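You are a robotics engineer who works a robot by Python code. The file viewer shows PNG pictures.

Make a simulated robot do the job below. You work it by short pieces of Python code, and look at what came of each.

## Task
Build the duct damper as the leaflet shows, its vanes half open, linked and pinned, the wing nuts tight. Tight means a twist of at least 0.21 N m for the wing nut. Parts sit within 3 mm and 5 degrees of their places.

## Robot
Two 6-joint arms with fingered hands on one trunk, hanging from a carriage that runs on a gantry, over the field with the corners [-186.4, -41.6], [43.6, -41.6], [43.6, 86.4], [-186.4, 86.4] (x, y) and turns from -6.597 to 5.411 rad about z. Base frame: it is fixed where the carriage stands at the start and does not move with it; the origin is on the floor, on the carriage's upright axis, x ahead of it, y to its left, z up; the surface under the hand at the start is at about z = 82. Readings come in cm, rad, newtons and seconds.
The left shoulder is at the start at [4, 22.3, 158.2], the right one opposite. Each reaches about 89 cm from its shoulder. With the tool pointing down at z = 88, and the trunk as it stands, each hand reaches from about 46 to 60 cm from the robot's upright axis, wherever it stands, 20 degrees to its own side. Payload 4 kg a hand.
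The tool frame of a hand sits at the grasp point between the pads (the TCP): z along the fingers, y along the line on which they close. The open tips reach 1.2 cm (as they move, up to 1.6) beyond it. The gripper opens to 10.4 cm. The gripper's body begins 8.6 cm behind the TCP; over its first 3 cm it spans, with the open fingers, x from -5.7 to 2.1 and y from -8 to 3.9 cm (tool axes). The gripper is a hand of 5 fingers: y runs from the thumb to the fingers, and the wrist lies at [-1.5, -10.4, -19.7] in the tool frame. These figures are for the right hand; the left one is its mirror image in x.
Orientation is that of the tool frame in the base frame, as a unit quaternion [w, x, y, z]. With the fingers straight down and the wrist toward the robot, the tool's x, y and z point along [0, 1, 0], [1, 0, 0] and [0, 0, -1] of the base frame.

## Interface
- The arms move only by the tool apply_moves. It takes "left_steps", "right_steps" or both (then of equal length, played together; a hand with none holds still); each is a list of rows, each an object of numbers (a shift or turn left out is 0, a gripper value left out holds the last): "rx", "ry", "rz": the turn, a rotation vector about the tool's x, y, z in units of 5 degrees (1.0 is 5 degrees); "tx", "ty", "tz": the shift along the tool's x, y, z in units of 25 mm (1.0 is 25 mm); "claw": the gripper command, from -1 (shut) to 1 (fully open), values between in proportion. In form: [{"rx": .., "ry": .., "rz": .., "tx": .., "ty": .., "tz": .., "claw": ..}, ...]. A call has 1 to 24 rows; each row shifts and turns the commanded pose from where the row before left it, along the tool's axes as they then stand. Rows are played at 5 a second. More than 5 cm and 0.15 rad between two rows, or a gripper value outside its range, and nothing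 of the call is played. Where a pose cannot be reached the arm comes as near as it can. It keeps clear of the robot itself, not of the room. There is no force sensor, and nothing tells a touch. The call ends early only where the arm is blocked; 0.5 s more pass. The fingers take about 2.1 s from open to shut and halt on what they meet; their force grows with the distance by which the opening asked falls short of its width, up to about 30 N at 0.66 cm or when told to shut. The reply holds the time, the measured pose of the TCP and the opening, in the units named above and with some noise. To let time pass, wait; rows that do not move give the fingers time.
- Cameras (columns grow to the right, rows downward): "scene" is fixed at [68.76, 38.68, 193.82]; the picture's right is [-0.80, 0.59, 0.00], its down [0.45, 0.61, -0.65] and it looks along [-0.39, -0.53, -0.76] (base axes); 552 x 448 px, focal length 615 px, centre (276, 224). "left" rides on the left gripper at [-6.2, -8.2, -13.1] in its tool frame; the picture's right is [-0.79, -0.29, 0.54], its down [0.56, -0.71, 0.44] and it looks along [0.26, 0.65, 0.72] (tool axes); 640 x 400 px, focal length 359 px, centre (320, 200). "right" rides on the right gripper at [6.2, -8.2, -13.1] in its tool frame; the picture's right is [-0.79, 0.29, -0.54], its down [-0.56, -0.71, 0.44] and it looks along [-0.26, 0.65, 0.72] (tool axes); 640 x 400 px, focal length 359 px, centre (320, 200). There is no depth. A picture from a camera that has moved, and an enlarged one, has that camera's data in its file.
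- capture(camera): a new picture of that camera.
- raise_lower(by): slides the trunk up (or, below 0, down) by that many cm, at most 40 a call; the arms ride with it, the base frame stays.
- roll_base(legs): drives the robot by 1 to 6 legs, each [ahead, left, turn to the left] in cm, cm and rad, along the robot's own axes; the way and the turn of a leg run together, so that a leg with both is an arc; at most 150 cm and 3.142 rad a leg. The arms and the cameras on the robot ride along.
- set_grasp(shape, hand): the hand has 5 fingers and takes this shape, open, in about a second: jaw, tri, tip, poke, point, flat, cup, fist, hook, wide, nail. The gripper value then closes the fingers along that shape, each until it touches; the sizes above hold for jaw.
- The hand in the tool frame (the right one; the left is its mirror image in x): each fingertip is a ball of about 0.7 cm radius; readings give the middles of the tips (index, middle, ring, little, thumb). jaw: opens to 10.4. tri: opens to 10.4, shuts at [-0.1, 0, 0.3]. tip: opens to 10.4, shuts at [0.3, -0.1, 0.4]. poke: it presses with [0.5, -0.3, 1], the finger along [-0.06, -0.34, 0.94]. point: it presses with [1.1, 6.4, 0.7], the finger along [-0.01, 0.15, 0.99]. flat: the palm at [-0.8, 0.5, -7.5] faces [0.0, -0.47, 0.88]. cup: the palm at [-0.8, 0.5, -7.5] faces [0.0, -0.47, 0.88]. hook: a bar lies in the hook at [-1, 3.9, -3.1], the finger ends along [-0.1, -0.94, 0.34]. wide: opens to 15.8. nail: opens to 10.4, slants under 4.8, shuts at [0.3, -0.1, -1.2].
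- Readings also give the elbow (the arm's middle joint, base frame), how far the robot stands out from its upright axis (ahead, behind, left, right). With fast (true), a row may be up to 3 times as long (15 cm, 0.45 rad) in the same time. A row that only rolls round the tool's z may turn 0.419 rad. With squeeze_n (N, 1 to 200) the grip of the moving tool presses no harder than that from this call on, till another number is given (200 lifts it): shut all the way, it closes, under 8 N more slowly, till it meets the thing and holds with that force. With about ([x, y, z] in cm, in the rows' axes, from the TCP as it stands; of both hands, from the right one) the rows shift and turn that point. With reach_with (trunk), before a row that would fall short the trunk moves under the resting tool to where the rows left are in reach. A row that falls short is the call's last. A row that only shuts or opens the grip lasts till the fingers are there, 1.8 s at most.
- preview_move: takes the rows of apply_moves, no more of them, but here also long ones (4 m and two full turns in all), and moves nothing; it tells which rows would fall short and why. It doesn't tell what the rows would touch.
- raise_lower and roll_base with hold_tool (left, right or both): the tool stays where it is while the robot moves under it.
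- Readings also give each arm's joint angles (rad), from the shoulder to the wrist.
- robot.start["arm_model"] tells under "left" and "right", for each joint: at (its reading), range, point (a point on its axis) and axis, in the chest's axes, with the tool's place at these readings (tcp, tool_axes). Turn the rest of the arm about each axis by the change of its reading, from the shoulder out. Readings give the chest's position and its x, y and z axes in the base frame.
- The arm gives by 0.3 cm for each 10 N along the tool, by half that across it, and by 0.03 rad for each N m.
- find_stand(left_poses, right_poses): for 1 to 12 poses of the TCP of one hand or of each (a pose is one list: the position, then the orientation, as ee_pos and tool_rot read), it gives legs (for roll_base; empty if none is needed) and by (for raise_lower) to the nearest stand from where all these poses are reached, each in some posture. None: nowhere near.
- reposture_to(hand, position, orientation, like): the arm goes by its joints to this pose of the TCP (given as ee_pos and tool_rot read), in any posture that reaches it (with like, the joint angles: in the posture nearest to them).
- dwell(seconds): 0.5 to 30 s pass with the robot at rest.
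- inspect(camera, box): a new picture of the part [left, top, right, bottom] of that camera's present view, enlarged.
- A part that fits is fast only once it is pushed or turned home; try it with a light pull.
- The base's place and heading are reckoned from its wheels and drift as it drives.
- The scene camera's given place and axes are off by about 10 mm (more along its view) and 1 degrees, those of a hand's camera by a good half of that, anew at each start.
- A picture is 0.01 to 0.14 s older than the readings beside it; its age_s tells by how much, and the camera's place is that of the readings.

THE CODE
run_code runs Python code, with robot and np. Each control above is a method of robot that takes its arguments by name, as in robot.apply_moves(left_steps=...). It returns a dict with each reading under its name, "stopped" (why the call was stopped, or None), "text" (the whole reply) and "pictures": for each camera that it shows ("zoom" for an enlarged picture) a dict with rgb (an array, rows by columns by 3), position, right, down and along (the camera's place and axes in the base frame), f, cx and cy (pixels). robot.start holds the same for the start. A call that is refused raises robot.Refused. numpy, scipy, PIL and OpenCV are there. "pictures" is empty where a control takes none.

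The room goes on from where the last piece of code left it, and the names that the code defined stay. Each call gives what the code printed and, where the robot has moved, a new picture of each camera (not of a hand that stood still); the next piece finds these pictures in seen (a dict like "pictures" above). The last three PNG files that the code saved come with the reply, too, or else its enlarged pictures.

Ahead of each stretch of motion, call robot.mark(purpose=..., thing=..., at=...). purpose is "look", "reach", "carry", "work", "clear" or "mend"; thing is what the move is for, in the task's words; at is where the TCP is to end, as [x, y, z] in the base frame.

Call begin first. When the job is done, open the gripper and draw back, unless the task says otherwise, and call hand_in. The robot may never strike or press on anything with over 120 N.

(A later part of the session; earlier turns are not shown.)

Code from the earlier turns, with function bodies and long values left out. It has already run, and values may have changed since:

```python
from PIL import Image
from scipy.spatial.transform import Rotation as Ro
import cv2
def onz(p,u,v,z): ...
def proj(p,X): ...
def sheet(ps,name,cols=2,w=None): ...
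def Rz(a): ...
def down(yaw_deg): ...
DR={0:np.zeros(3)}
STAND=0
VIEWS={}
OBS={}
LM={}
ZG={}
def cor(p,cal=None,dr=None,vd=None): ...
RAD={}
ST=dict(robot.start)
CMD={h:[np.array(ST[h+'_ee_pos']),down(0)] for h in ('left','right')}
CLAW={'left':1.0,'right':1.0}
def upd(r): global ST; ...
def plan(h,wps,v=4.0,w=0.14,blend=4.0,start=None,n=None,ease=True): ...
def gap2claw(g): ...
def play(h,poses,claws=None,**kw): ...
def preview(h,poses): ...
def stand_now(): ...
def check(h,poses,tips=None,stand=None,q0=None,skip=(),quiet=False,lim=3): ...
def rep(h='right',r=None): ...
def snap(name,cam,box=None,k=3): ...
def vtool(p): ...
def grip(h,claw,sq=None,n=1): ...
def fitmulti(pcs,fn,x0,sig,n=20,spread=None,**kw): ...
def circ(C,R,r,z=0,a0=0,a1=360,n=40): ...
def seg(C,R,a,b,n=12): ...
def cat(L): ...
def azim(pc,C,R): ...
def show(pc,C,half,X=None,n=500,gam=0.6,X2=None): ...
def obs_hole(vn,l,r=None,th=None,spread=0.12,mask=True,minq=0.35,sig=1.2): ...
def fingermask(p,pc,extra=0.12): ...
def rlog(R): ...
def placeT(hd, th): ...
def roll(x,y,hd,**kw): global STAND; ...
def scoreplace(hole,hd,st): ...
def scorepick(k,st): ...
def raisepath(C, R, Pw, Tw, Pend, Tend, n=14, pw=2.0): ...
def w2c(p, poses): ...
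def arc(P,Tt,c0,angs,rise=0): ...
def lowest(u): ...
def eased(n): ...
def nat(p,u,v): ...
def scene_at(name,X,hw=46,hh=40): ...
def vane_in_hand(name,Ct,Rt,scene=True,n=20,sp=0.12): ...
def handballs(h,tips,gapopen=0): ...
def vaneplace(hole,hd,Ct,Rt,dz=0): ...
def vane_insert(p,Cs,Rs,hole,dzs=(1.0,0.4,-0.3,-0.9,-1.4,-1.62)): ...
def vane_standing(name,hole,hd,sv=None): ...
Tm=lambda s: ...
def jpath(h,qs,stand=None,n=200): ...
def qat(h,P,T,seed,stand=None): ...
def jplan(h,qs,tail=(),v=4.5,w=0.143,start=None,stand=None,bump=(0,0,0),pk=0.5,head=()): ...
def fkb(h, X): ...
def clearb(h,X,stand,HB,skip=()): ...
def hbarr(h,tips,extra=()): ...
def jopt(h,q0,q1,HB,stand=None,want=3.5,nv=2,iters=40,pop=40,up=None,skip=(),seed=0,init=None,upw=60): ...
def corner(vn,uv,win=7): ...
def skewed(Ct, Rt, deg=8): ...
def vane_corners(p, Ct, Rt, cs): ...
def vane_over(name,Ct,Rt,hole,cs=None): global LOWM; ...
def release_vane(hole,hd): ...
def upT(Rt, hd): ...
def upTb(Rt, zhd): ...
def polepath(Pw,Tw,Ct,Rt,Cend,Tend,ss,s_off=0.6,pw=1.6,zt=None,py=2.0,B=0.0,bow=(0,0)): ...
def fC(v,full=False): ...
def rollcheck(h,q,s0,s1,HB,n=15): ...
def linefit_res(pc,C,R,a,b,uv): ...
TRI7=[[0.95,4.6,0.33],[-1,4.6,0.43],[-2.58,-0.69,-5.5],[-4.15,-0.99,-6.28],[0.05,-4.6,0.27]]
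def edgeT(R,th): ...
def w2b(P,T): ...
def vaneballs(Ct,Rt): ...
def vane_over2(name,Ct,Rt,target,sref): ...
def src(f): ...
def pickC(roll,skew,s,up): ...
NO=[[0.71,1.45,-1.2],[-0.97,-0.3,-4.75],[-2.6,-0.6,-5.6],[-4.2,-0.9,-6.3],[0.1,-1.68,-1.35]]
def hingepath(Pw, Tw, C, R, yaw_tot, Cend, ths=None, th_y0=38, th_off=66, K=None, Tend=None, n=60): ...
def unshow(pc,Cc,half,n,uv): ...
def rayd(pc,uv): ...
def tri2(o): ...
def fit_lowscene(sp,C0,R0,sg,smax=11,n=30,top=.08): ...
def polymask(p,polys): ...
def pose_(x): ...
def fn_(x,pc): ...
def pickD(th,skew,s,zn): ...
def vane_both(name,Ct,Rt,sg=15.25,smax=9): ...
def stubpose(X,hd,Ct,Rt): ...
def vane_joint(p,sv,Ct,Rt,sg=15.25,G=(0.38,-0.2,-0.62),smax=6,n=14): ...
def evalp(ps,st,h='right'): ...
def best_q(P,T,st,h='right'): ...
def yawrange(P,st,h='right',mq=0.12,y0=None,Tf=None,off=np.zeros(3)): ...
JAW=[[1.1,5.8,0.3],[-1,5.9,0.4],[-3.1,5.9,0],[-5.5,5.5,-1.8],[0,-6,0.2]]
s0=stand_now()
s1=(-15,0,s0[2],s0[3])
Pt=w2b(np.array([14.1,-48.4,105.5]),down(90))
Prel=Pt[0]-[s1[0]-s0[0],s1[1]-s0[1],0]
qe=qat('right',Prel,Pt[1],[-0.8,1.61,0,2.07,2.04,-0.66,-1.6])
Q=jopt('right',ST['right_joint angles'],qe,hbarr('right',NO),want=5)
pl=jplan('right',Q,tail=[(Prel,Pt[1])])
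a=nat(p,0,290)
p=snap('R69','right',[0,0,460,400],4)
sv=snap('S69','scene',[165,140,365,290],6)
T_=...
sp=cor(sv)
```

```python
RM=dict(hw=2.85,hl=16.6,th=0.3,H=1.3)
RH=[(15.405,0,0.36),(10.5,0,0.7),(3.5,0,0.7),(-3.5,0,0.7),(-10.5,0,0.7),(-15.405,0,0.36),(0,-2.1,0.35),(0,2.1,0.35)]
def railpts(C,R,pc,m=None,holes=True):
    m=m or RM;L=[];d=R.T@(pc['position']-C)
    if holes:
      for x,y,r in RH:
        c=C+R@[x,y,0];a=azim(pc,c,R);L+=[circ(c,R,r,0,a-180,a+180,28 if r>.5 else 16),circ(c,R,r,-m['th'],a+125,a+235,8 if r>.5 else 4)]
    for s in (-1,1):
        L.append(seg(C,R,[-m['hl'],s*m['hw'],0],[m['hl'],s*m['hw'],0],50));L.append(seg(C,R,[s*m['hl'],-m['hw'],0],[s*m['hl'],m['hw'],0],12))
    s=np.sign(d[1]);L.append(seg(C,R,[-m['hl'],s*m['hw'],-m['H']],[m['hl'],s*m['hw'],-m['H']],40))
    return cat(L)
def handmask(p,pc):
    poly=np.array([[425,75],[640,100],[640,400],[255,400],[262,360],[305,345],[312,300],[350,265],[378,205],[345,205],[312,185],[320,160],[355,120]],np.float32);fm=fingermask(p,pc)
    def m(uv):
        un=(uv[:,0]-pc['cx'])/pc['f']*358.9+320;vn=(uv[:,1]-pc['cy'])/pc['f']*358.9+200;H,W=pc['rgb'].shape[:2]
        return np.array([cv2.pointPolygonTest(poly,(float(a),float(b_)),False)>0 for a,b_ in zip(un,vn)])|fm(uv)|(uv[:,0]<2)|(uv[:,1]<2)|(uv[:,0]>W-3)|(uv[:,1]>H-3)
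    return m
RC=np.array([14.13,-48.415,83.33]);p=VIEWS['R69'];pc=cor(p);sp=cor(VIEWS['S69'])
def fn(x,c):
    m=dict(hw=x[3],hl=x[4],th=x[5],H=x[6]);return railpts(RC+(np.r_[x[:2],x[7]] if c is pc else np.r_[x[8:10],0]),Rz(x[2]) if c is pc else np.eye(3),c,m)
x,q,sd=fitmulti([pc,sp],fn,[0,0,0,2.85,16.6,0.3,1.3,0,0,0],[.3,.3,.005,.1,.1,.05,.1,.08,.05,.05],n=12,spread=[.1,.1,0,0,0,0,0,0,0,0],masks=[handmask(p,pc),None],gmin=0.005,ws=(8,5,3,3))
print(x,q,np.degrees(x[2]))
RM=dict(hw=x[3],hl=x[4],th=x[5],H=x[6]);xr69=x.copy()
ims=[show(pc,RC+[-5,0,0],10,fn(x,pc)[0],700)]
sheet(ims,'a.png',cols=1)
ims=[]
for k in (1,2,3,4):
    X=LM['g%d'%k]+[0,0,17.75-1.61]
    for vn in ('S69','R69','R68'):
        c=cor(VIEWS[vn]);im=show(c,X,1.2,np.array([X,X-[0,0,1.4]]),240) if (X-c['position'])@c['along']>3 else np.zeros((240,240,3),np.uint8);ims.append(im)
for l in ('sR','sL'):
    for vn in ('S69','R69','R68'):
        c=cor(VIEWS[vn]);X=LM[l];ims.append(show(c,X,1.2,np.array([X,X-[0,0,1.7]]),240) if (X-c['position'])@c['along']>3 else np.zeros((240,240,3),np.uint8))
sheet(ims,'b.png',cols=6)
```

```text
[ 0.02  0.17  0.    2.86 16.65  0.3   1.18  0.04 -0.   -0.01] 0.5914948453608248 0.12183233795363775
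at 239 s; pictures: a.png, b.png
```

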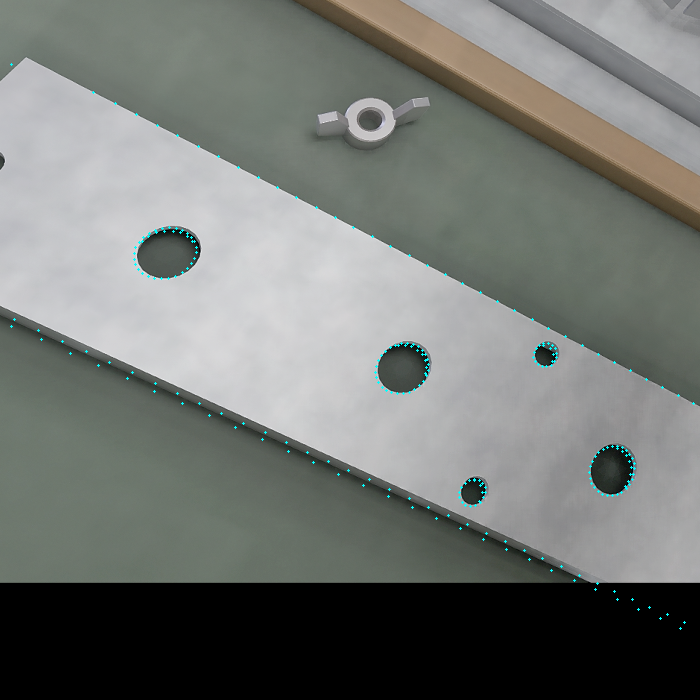

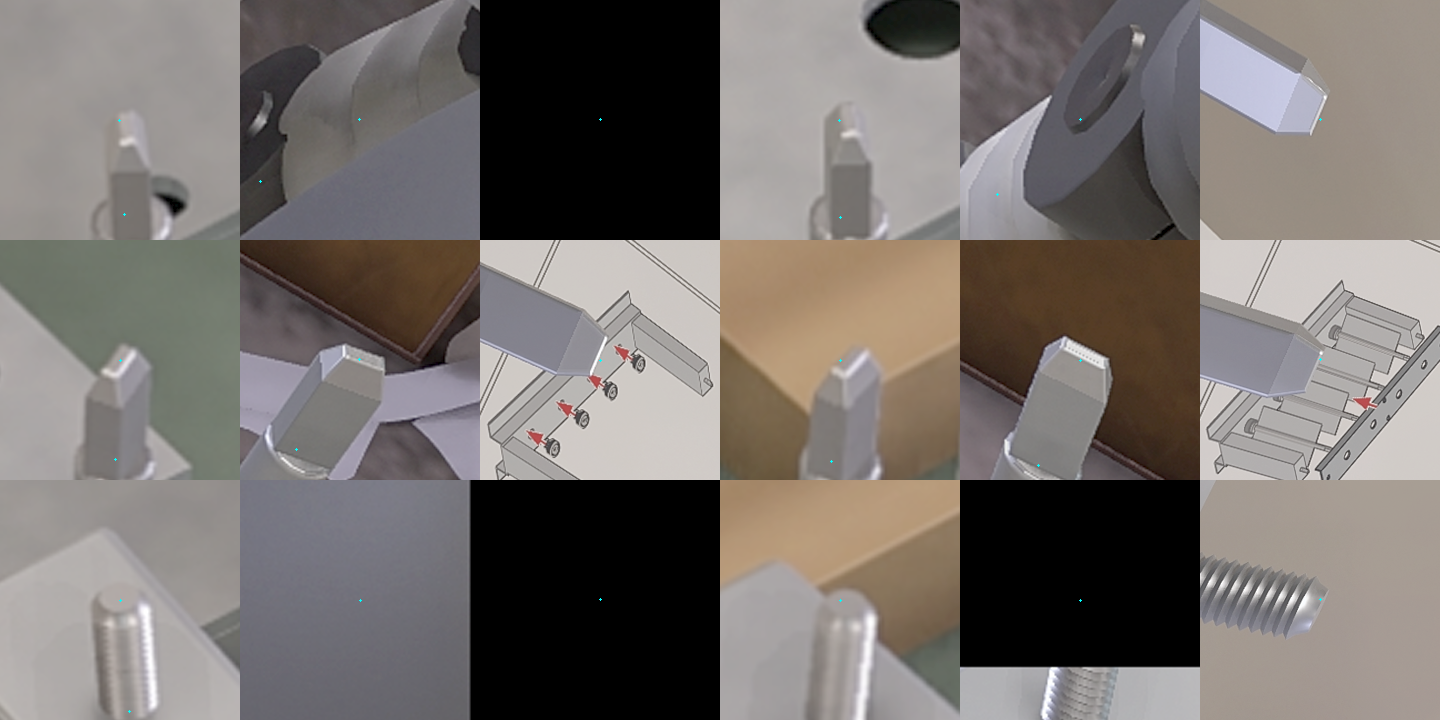

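```python
DR[STAND][:2]-=[0.02,0.12];p=VIEWS['R69']
upd(robot.set_grasp(shape='tri',hand='right'));CLAW['right']=1.0
T90=down(90);Pg=np.array([14.08,-48.415+0.05,83.42])
tgt=w2c(p,[(Pg,T90)])[0]
pl=plan('right',[(tgt[0]+[0,0,3],tgt[1]),(tgt[0]+[0,0,0.9],tgt[1])],v=4.0,blend=1)
check('right',pl,tips=TRI7,lim=4,skip=('trail',))
play('right',pl,[gap2claw(7.4)]*len(pl));rep();print(ST['right_fingertips'])
p=snap('R70','right',[0,0,460,400],3);pc=cor(p);P,Tt=vtool(p)
def fitrail(pcs,masks,C0,R0,sig=(.3,.3,.15,.02,.01,.02),n=12,spread=(.1,.1,.05,.005,.003,.005),ws=(12,8,5,3,3)):
    pose=lambda x:(C0+x[:3],Ro.from_rotvec(x[3:]).as_matrix()@R0)
    x,q,sd=fitmulti(pcs,lambda x,c:railpts(*pose(x),c),np.zeros(6),sig,n=n,spread=spread,masks=masks,gmin=0.005,ws=ws)
    return (*pose(x),q,x,sd)
C,R,q,x,sd=fitrail([pc],[handmask(p,pc)],RC,np.eye(3));print(q,x[:3],np.degrees(x[3:]),'rail centre in tool',Tt.T@(C-P))
Image.fromarray(show(pc,C+[-4,0,0],8,railpts(C,R,pc)[0],700)).save('a.png')
```

```text
rows 7 ikerr 0.01 maxdq 0.18 qend [ 0.17  0.58  0.    0.88  1.2  -1.49 -2.15] min|q6| 1.36 margin 0.49(j6) [(1.0, 'table', 'tip1', 6), (3.4, 'nest', 'tip1', 6)]
right t 242.3 P [ 14.13 -48.43  84.46] dP [0.1  0.   0.29] dR [ 0.4  -0.28 -0.18] gap 7.3 q [ 0.16  0.58  0.    0.9   1.22 -1.49 -2.14]
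[[1.01, 4.4, 0.4], [-1.01, 4.43, 0.37], [-2.6, -0.82, -5.51], [-4.2, -0.87, -6.25], [-0.05, -4.45, 0.25]]
0.35309278350515466 [-0.07  0.13  0.01] [-1.78 -0.03  0.18] rail centre in tool [0.03 0.02 1.11]
at 242 s; pictures: scene, right, a.png
```

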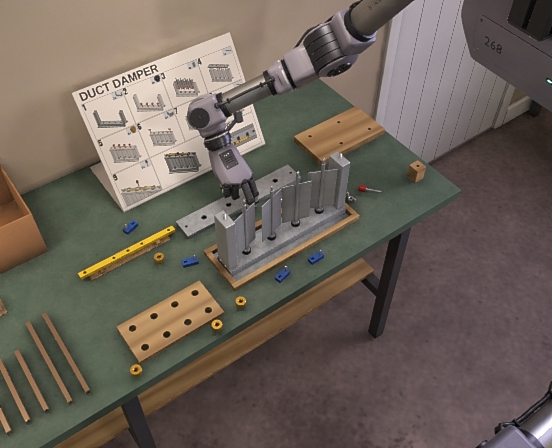

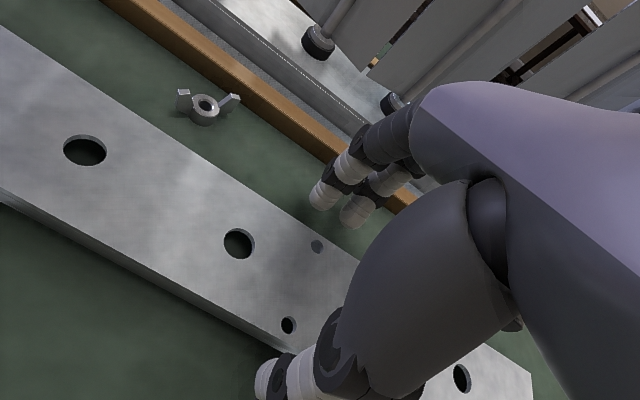

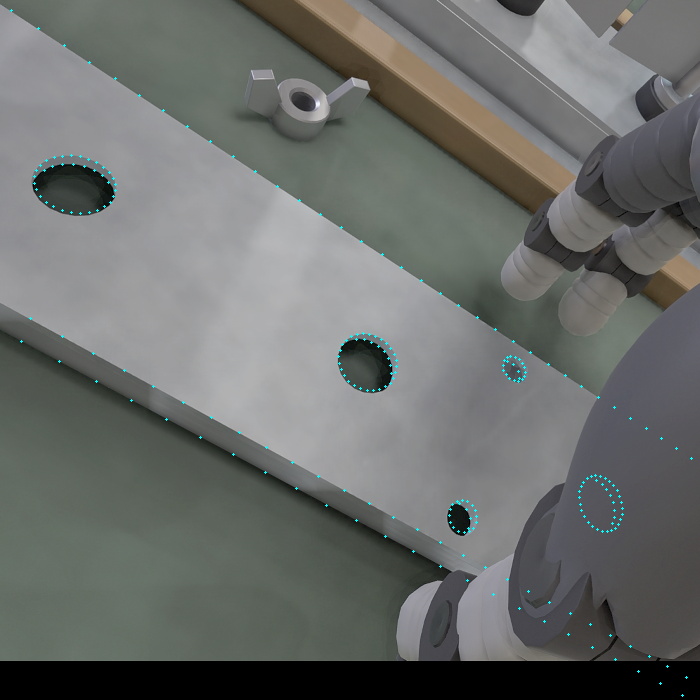

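```python
P0,T0=CMD['right']
play('right',[(P0+[0,0,-0.7],T0),(P0+[0,0,-1.07],T0)],[gap2claw(6.9),gap2claw(6.6)]);grip('right',-1,sq=25);rep();print(ST['right_fingertips'])
def handmask(p,pc):
    poly=np.array([[420,80],[640,100],[640,400],[625,400],[520,320],[490,340],[430,385],[425,400],[250,400],[252,355],[300,340],[318,300],[345,260],[338,235],[300,235],[300,195],[318,165],[355,120]],np.float32);fm=fingermask(p,pc)
    def m(uv):
        un=(uv[:,0]-pc['cx'])/pc['f']*358.9+320;vn=(uv[:,1]-pc['cy'])/pc['f']*358.9+200;H,W=pc['rgb'].shape[:2]
        return np.array([cv2.pointPolygonTest(poly,(float(a),float(b_)),False)>0 for a,b_ in zip(un,vn)])|fm(uv)|(uv[:,0]<2)|(uv[:,1]<2)|(uv[:,0]>W-3)|(uv[:,1]>H-3)
    return m
p=snap('R71','right',[0,0,580,400],3);pc=cor(p);P,Tt=vtool(p)
def fn(x,c):
    m=dict(RM,hw=x[6],H=x[7]);return railpts(RC+x[:3],Ro.from_rotvec(x[3:6]).as_matrix(),c,m)
x,q,sd=fitmulti([pc],fn,[0,0,0,0,0,0,2.83,1.3],[.3,.3,.15,.02,.01,.02,.1,.1],n=16,spread=[.1,.1,.05,.005,.003,.005,.04,0],masks=[handmask(p,pc)],gmin=0.005,ws=(12,8,5,3,3))
print(q,x[:3],np.degrees(x[3:6]),x[6:],sd,'in tool',Tt.T@(RC+x[:3]-P))
im=np.clip(255*(pc['rgb']/255.)**0.7,0,255).astype(np.uint8).copy()
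for u_,v_ in proj(pc,fn(x,pc)[0]): cv2.circle(im,(int(u_),int(v_)),2,(0,255,255),-1)
Image.fromarray(im).save('a.png')
```

```text
right t 244.7 P [ 14.11 -48.51  83.28] dP [ 0.08 -0.08  0.18] dR [ 0.33 -0.23 -0.32] gap 4.67 q [ 0.21  0.56  0.    0.79  1.19 -1.47 -2.2 ]
[[0.87, 3.28, 0.39], [-0.96, 3.34, 0.38], [-2.56, -0.7, -6.04], [-4.14, -0.85, -6.65], [0.0, -3.19, 0.3]]
0.4097938144329897 [-0.07  0.05  0.04] [0.58 0.06 0.17] [2.78 1.29] [0.01 0.01 0.01 0.01 0.   0.   0.01 0.04] in tool [ 0.01  0.03 -0.09]
at 245 s; pictures: scene, right, a.png
```

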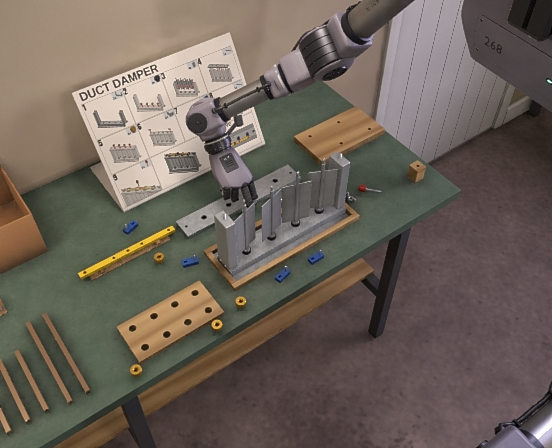

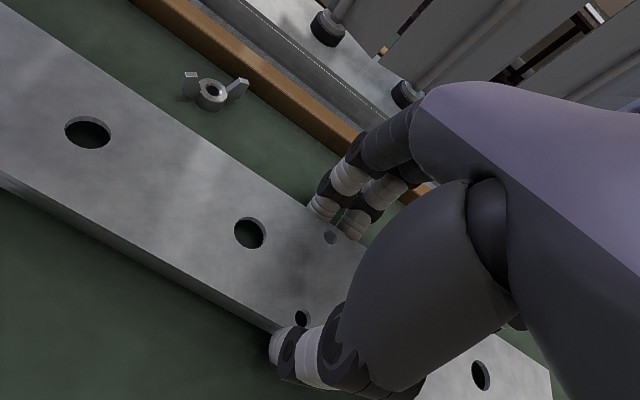

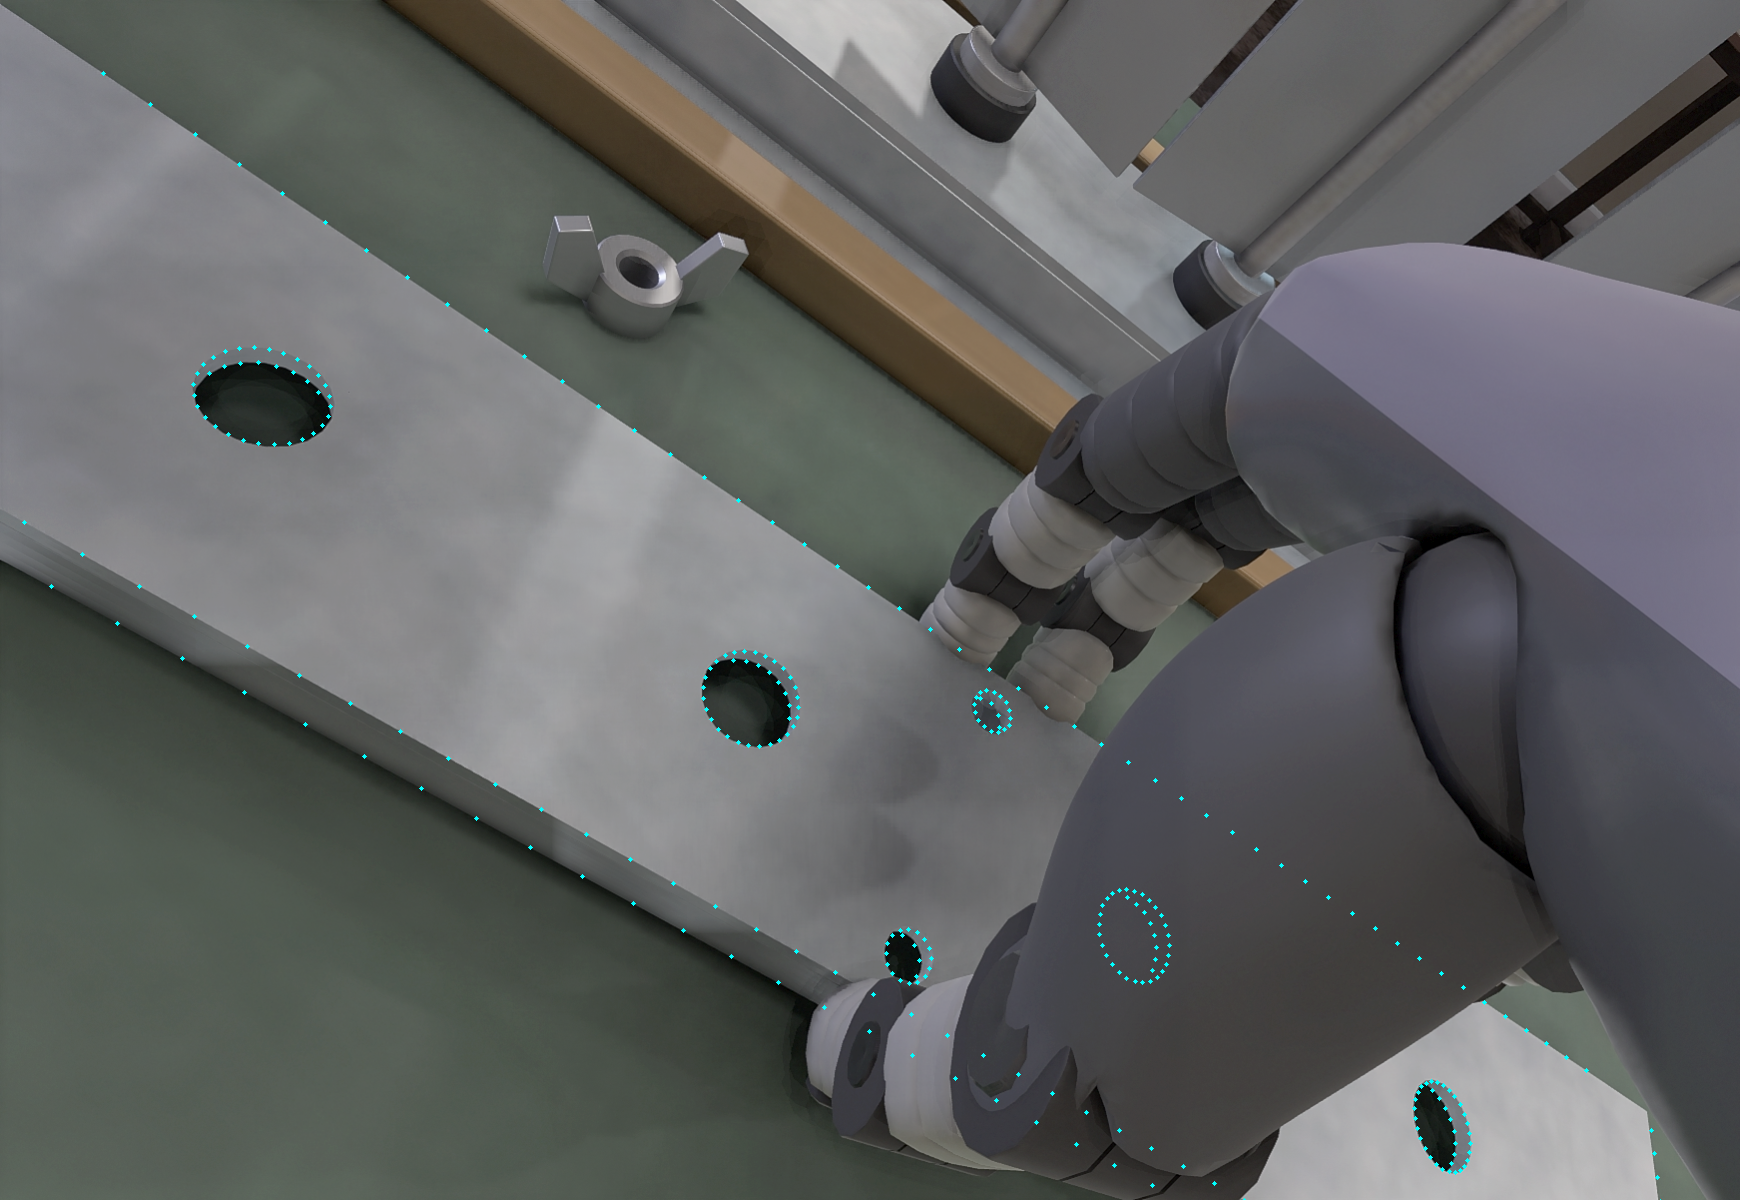

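```python
RM.update(hw=2.79,hl=16.6,H=1.22)
CtR,RtR=Tt.T@(RC+x[:3]-P),Tt.T@Ro.from_rotvec(x[3:6]).as_matrix()
robot.mark(purpose='carry',thing='top rail',at=[12.1,-33.4,98.7])
P0,T0=CMD['right'];play('right',plan('right',[(P0+[0,0,4.5],T0)],v=2.0));rep();print(ST['right_fingertips'])
def rail_in_hand(name,Ct,Rt,scene=True,box=[165,100,365,290]):
    p=snap(name,'right',[0,0,580,400],3);pc=cor(p);P,Tt=vtool(p)
    C,R,q,x,sd=fitrail([pc],[handmask(p,pc)],P+Tt@Ct,Tt@Rt,sig=(.3,.3,.3,.05,.05,.05),n=16,spread=(.08,.08,.08,.01,.008,.008),ws=(16,10,6,3,3))
    Ct2,Rt2=Tt.T@(C-P),Tt.T@R
    print('hand q %.2f'%q,'in tool',Ct2,'turn',np.degrees(rlog(Rt2@Rt.T)),'world',C,np.degrees(rlog(R)))
    ims=[show(pc,C+[-3,0,0],9,railpts(C,R,pc)[0],600)]
    Cs=Rs=None
    if scene:
        sv=snap(name+'s','scene',box,6);sp=cor(sv)
        Cs,Rs,q,x,sd=fitrail([sp],None,C,R,sig=(.3,.3,.04,.004,.003,.01),n=10,spread=(.1,.1,0,0,0,.004),ws=(8,5,3,3))
        print('scene q %.2f'%q,Cs,np.degrees(rlog(Rs)),'diff',x[:3],np.degrees(x[3:]))
        ims.append(show(sp,C,17,railpts(Cs,Rs,sp)[0],600))
    sheet(ims,'a.png');return p,Ct2,Rt2,C,R,Cs,Rs
p,CtR,RtR,C,R,Cs,Rs=rail_in_hand('R72',CtR,RtR)
```

```text
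right t 246.0 P [ 14.14 -48.4   87.85] dP [0.11 0.04 0.26] dR [ 0.32 -0.19 -0.27] gap 4.51 q [ 0.05  0.65  0.    1.13  1.3  -1.52 -2.  ]
[[0.8, 3.19, 0.45], [-0.96, 3.34, 0.38], [-2.67, -0.46, -6.52], [-4.28, -0.83, -6.95], [0.0, -3.19, 0.3]]
hand q 0.39 in tool [-0.01  0.   -0.01] turn [-0.48  0.65 -0.38] world [ 14.11 -48.27  87.87] [1.04 0.75 0.6 ]
scene q 0.81 [ 14.16 -48.31  87.87] [0.82 0.66 0.36] diff [ 0.04 -0.03  0.  ] [-0.23 -0.09 -0.24]
at 246 s; pictures: scene, right, a.png
```

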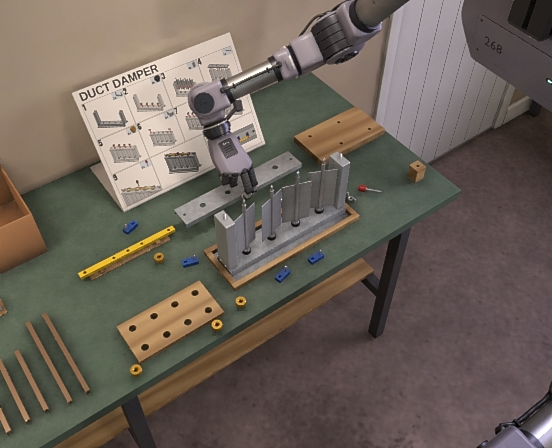

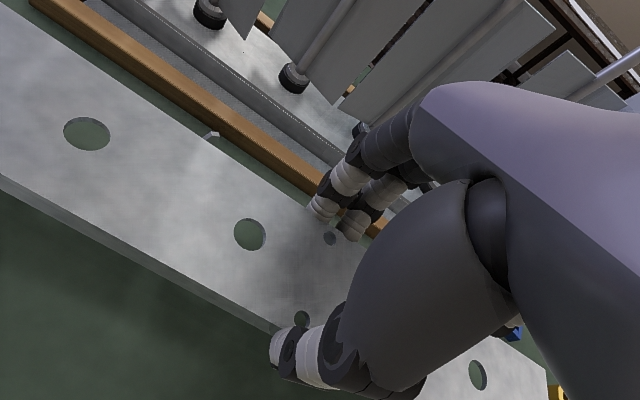

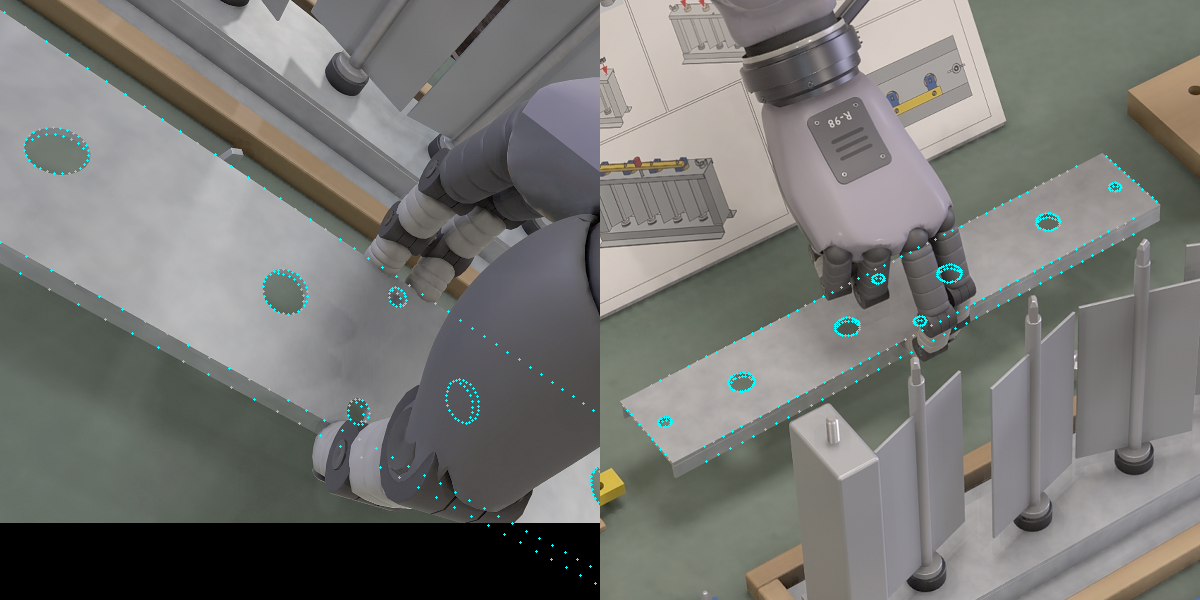

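```python
AC=np.array([12.11,-33.38,98.72]);RA=Rz(np.radians(0.05))
def partpose(X,Rw,Ct,Rt):
    T=Rw@Rt.T;return np.array(X,float)-T@Ct,T
wp=[partpose(X,RA,CtR,RtR) for X in ([13.6,-46.5,100],[12.9,-42,104.4],[12.11,-33.38,103.9],[12.11,-33.38,102.25])]
pl=plan('right',w2c(p,wp),v=3.0,w=0.1,blend=2.5);check('right',pl,tips=TRI7,lim=4,skip=('trail',))
print(np.array([a for a,t in pl]).round(1).tolist());txt=preview('right',pl);print(txt[:40])
if txt.startswith('every'):
    play('right',pl);rep()
    p,CtR,RtR,C,R,Cs,Rs=rail_in_hand('R73',CtR,RtR,box=[190,120,375,260])
```

```text
rows 11 ikerr 0.01 maxdq 0.16 qend [-0.35  0.82  0.    2.12  1.35 -1.39 -1.26] min|q6| 1.19 margin 0.37(j4) [(2.1, 'shaft2', 'tip1', 7), (2.5, 'shaft3', 'tip0', 7)]
[[14.0, -48.2, 89.2], [13.8, -47.8, 92.1], [13.7, -47.3, 95.0], [13.6, -46.9, 97.9], [13.4, -45.8, 100.6], [13.1, -43.7, 102.6], [12.7, -41.3, 104.1], [12.5, -38.4, 103.9], [12.2, -35.4, 103.7], [12.1, -33.6, 103.0], [12.0, -33.5, 102.0]]
every row is in reach
right fingertips a
right t 248.8 P [ 12.16 -33.76 102.27] dP [ 0.11 -0.22  0.28] dR [ 0.22 -0.41 -0.23] gap 4.5 q [-0.36  0.84  0.    2.12  1.36 -1.37 -1.26]
hand q 0.37 in tool [ 0.06 -0.03  0.07] turn [-0.52  1.04  1.5 ] world [ 12.03 -33.67 102.19] [ 0.44  0.79 -1.43]
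scene q 0.88 [ 12.2  -33.56 102.2 ] [ 0.11  0.78 -1.42] diff [0.17 0.11 0.  ] [-0.33 -0.01  0.01]
at 249 s; pictures: scene, right, a.png
```

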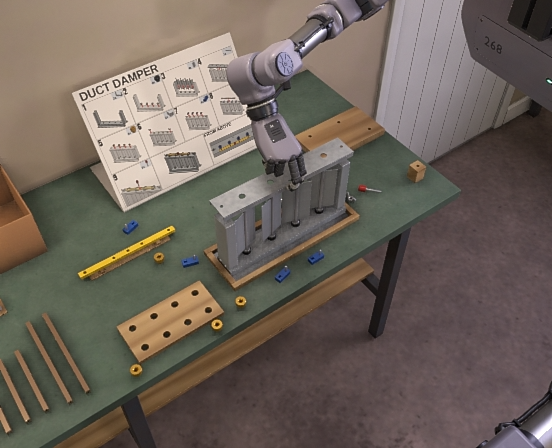

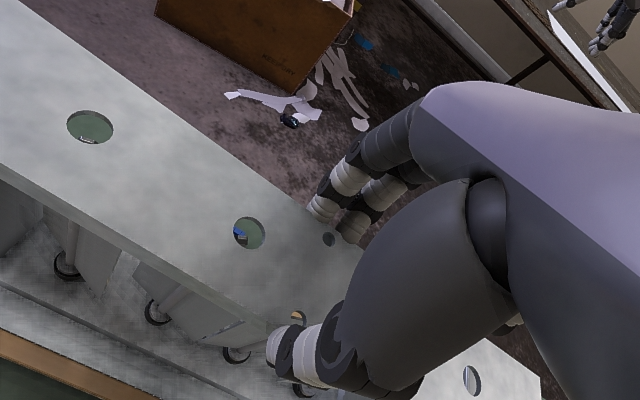

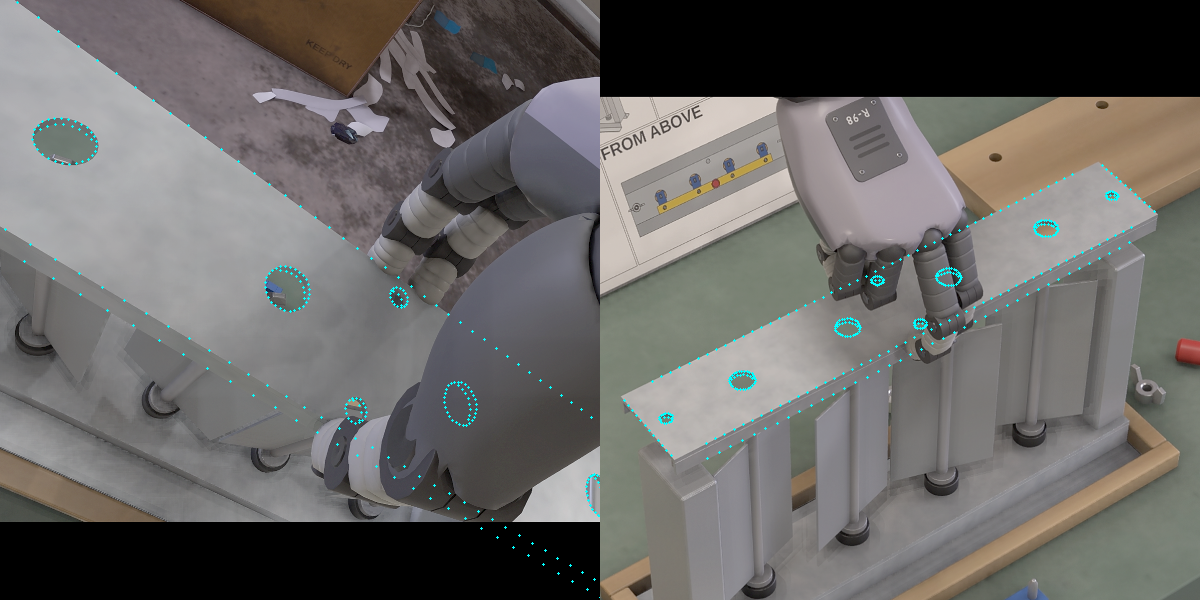

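```python
def corrmove(p,Cw,Rw,Cd,Rd):
    # commanded pose that takes a held part from world pose (Cw,Rw) to (Cd,Rd)
    P,Tt=vtool(p);Pc,Tc=p['cmd'];Rb=Rz(-DR[p['st']][2]);Q=Rd@Rw.T
    return Pc+Rb@(np.array(Cd)+Q@(P-Cw)-P),Rb@Q@Rb.T@Tc
Rs=Ro.from_rotvec(np.radians([0.25,0.78,-1.42])).as_matrix();Rd=Ro.from_rotvec(np.radians([0,-0.15,0.25])).as_matrix()
pl=[corrmove(p,Cs,Rs,[12.11,-33.38,z],Rd) for z in (102.1,101.9,101.4,100.95,100.78)]
play('right',pl);rep();print(ST['right_fingertips'])
p,CtR,RtR,C,R,Cs,Rs=rail_in_hand('R74',CtR,RtR,box=[190,120,375,260])
sp=cor(VIEWS['R74s'])
print('stud holes',Cs+Rs@[15.405,0,-0.3]-LM['sR'],Cs+Rs@[-15.405,0,-0.3]-LM['sL'])
sheet([show(sp,Cs+Rs@[x_,0,0],1.5,None,300) for x_ in (15.4,10.5,3.5,-10.5,-15.4)],'b.png',cols=5)
```

```text
right t 250.8 P [ 12.05 -33.42 100.87] dP [ 0.09 -0.05  0.31] dR [ 0.39 -0.45 -0.52] gap 4.49 q [-0.36  0.78  0.    2.1   1.31 -1.4  -1.32]
[[0.8, 3.19, 0.45], [-0.97, 3.21, 0.39], [-2.81, -0.41, -6.61], [-4.31, -0.73, -6.95], [0.02, -3.27, 0.33]]
hand q 0.36 in tool [-0.01 -0.03  0.06] turn [ 0.38  0.11 -1.21] world [ 12.01 -33.33 100.81] [-0.07 -0.05  1.15]
scene q 0.83 [ 12.15 -33.27 100.81] [-0.26 -0.22  0.94] diff [ 0.14  0.05 -0.  ] [-0.19 -0.17 -0.2 ]
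stud holes [0.05 0.33 0.37] [ 0.04 -0.13  0.26]
at 251 s; pictures: scene, right, a.png, b.png
```

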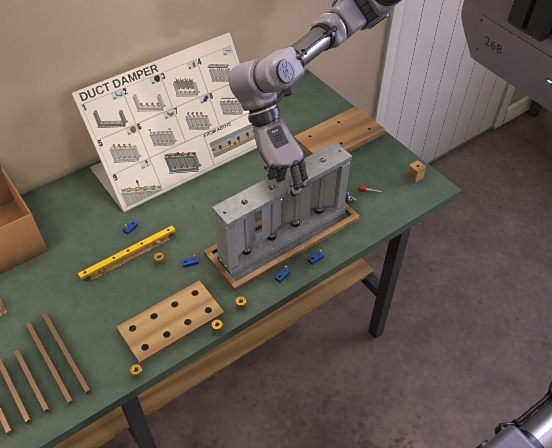

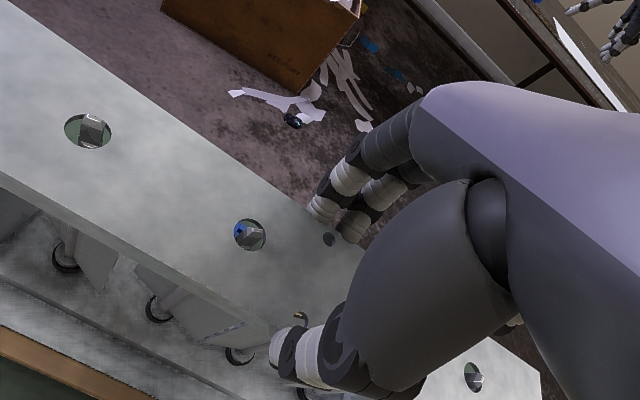

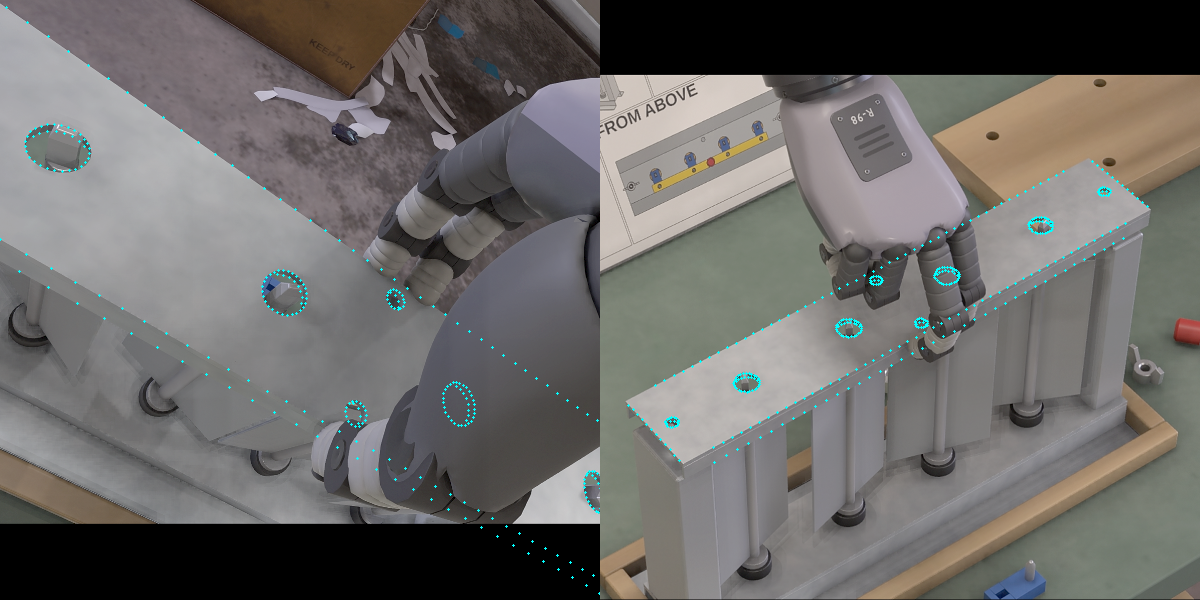

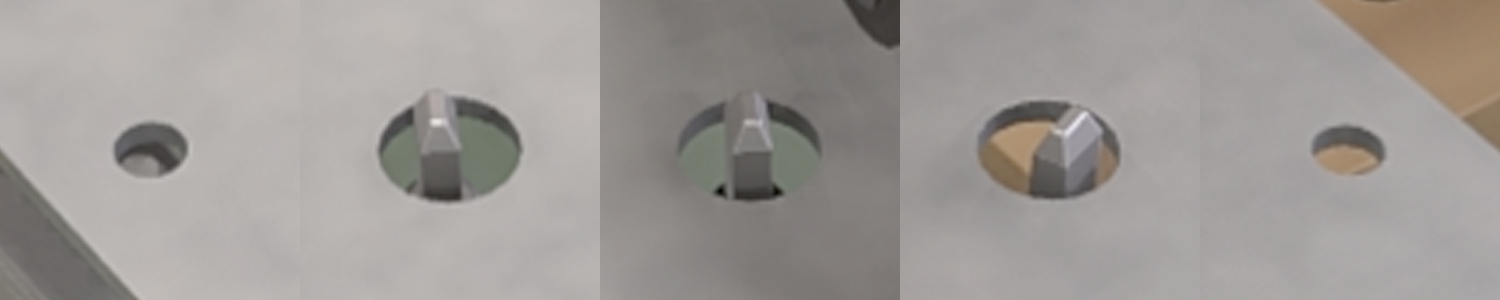

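```python
Cm=np.array([12.13,-33.28,100.81]);Rm=Ro.from_rotvec(np.radians([-0.15,-0.13,1.0])).as_matrix();Rd=Ro.from_rotvec(np.radians([0,0,0.12])).as_matrix()
pl=[corrmove(p,Cm,Rm,[12.11,-33.375,z],Rd) for z in (100.75,100.68,100.58)]
play('right',pl);rep();print(ST['right_fingertips'])
p,CtR,RtR,C,R,Cs,Rs=rail_in_hand('R75',CtR,RtR,box=[190,120,375,260])
sp=cor(VIEWS['R75s'])
print('stud holes',Cs+Rs@[15.405,0,-0.3]-LM['sR'],Cs+Rs@[-15.405,0,-0.3]-LM['sL'])
sheet([show(sp,Cs+Rs@[x_,0,0],1.2,circ(LM['sR' if x_>0 else 'sL'],np.eye(3),0.21)[0] if abs(x_)>15 else None,300) for x_ in (15.4,10.5,3.5,-10.5,-15.4)],'b.png',cols=5)
```

```text
right t 251.5 P [ 12.03 -33.39 100.64] dP [0.09 0.07 0.31] dR [ 0.31 -0.55 -0.09] gap 4.49 q [-0.36  0.78  0.    2.09  1.31 -1.39 -1.32]
[[0.8, 3.19, 0.45], [-0.97, 3.21, 0.39], [-2.81, -0.41, -6.61], [-4.31, -0.73, -6.95], [0.19, -3.23, 0.28]]
hand q 0.39 in tool [ 0.02 -0.03  0.08] turn [-0.22  0.37  0.58] world [ 11.95 -33.3  100.57] [0.24 0.35 0.11]
scene q 0.84 [ 12.1  -33.32 100.56] [-0.1   0.14  0.32] diff [ 0.14 -0.02 -0.  ] [-0.33 -0.21  0.21]
stud holes [-0.01  0.12  0.03] [-0.02 -0.01  0.11]
at 252 s; pictures: scene, a.png, b.png
```

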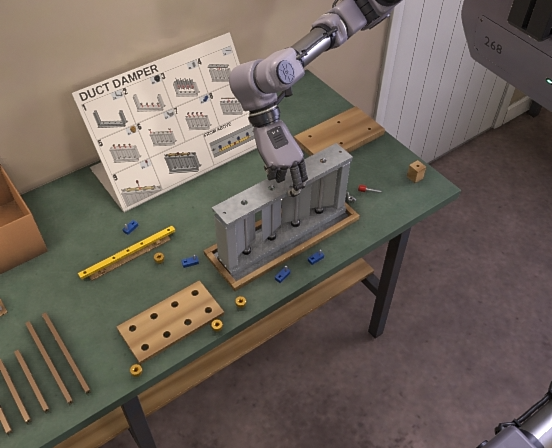

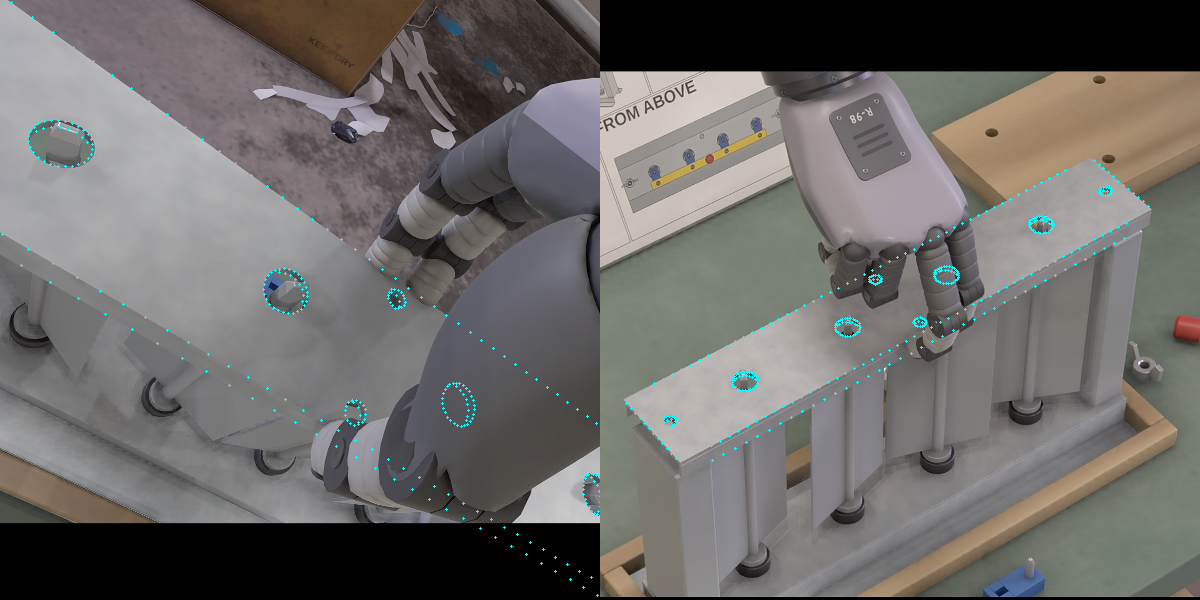

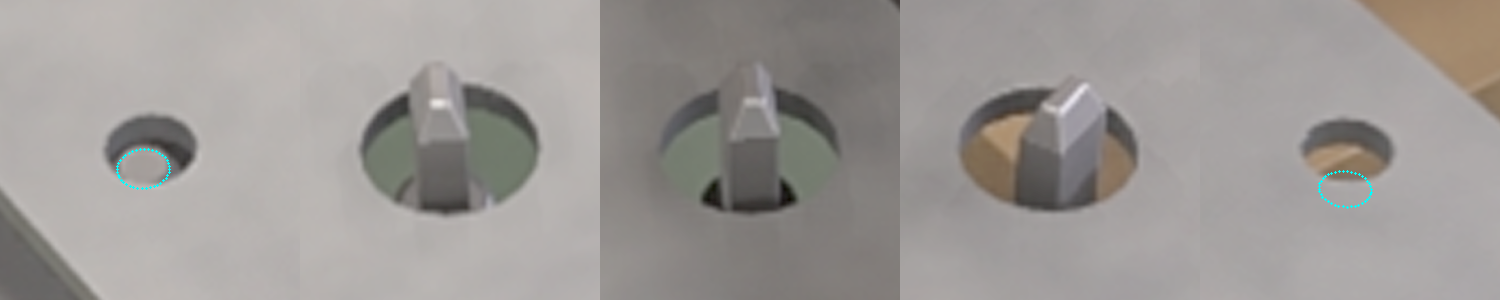

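```python
Rm=Ro.from_rotvec(np.radians([0,0.2,0.3])).as_matrix();Rd=Ro.from_rotvec(np.radians([0,0,0.06])).as_matrix()
pl=[corrmove(p,Cs,Rm,[12.11,-33.375,z],Rd) for z in (100.5,100.3,100.05,99.8)]
play('right',pl);rep();print(ST['right_fingertips'])
p,CtR,RtR,C,R,Cs,Rs=rail_in_hand('R76',CtR,RtR,box=[190,120,375,260])
sp=cor(VIEWS['R76s'])
print('stud holes',Cs+Rs@[15.405,0,-0.3]-LM['sR'],Cs+Rs@[-15.405,0,-0.3]-LM['sL'])
sheet([show(sp,Cs+Rs@[x_,0,0],1.4,None,300) for x_ in (15.4,10.5,3.5,-10.5,-15.4)],'a.png',cols=5)
```

```text
right t 252.6 P [ 11.98 -33.48  99.85] dP [0.03 0.03 0.28] dR [ 0.32 -0.38 -0.26] gap 4.49 q [-0.36  0.75  0.    2.08  1.29 -1.4  -1.33]
[[0.8, 3.19, 0.45], [-0.97, 3.21, 0.39], [-2.81, -0.41, -6.61], [-4.31, -0.73, -6.95], [-0.03, -3.19, 0.27]]
hand q 0.35 in tool [ 0.02 -0.02  0.11] turn [-0.14 -0.1  -0.35] world [ 11.9  -33.39  99.75] [0.39 0.22 0.06]
scene q 0.79 [ 12.03 -33.38  99.76] [ 0.08  0.29 -0.1 ] diff [0.13 0.01 0.02] [-0.3   0.07 -0.16]
stud holes [-0.07 -0.05 -0.81] [-0.08  0.05 -0.65]
at 253 s; pictures: scene, right, a.png
```

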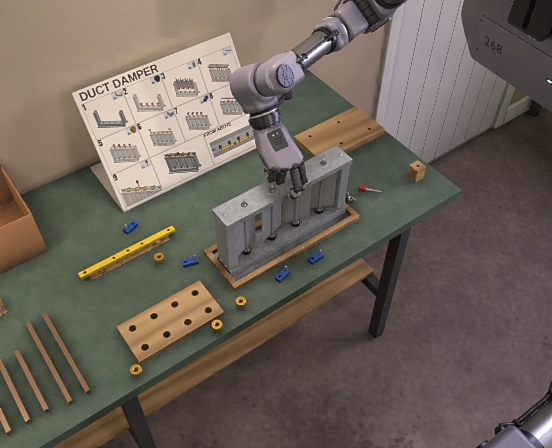

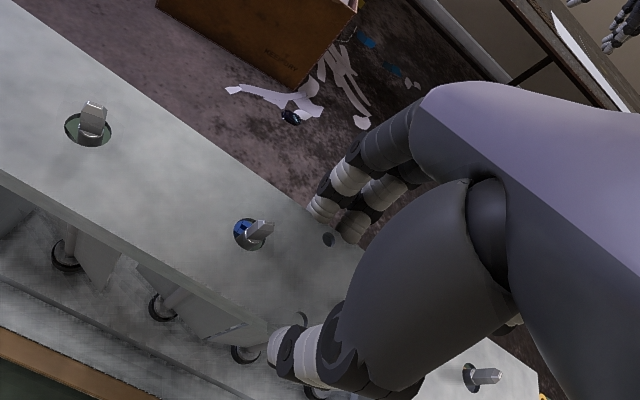

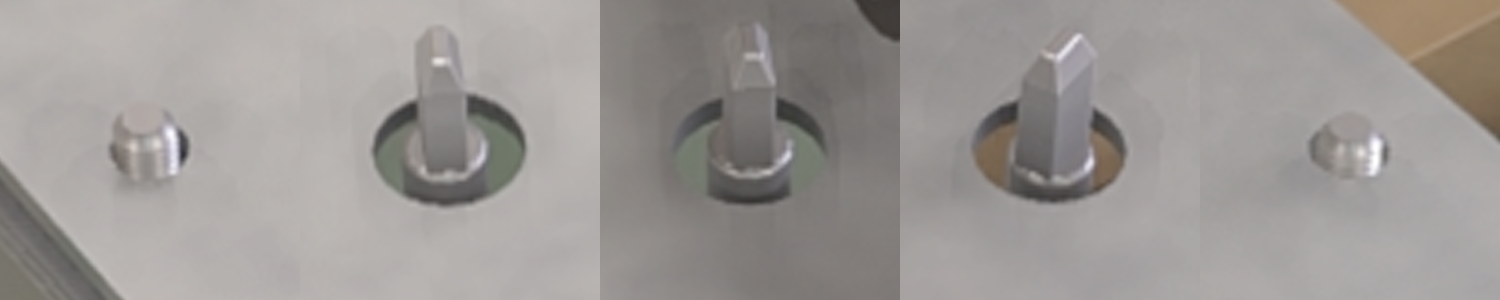

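```python
Rm=Ro.from_rotvec(np.radians([0.2,0.25,-0.05])).as_matrix()
pl=[corrmove(p,Cs,Rm,[12.10,-33.375,z],RA) for z in (99.45,99.1,98.82,98.66)]
play('right',pl);rep();print(ST['right_fingertips'])
p,CtR,RtR,C,R,Cs,Rs=rail_in_hand('R77',CtR,RtR,box=[190,120,375,260])
sp=cor(VIEWS['R77s'])
print('stud holes',Cs+Rs@[15.405,0,-0.3]-LM['sR'],Cs+Rs@[-15.405,0,-0.3]-LM['sL'])
sheet([show(sp,Cs+Rs@[x_,0,0],3.6,None,500) for x_ in (15.4,-15.4)],'a.png',cols=2)
```

```text
right t 253.6 P [ 12.07 -33.41  98.96] dP [0.05 0.09 0.49] dR [ 0.34 -0.51 -0.27] gap 4.49 q [-0.35  0.72  0.    2.05  1.26 -1.41 -1.36]
[[0.8, 3.19, 0.45], [-0.96, 3.23, 0.32], [-2.81, -0.41, -6.61], [-4.31, -0.73, -6.95], [0.05, -3.19, 0.34]]
hand q 0.33 in tool [ 0.01 -0.05  0.01] turn [0.12 0.2  0.02] world [ 12.   -33.34  98.96] [0.09 0.04 0.12]
scene q 0.79 [ 12.12 -33.4   98.96] [-0.18 -0.04 -0.12] diff [ 0.12 -0.05  0.01] [-0.26 -0.08 -0.25]
stud holes [ 0.02 -0.07 -1.52] [ 0.01  0.03 -1.54]
at 254 s; pictures: scene, right, a.png
```

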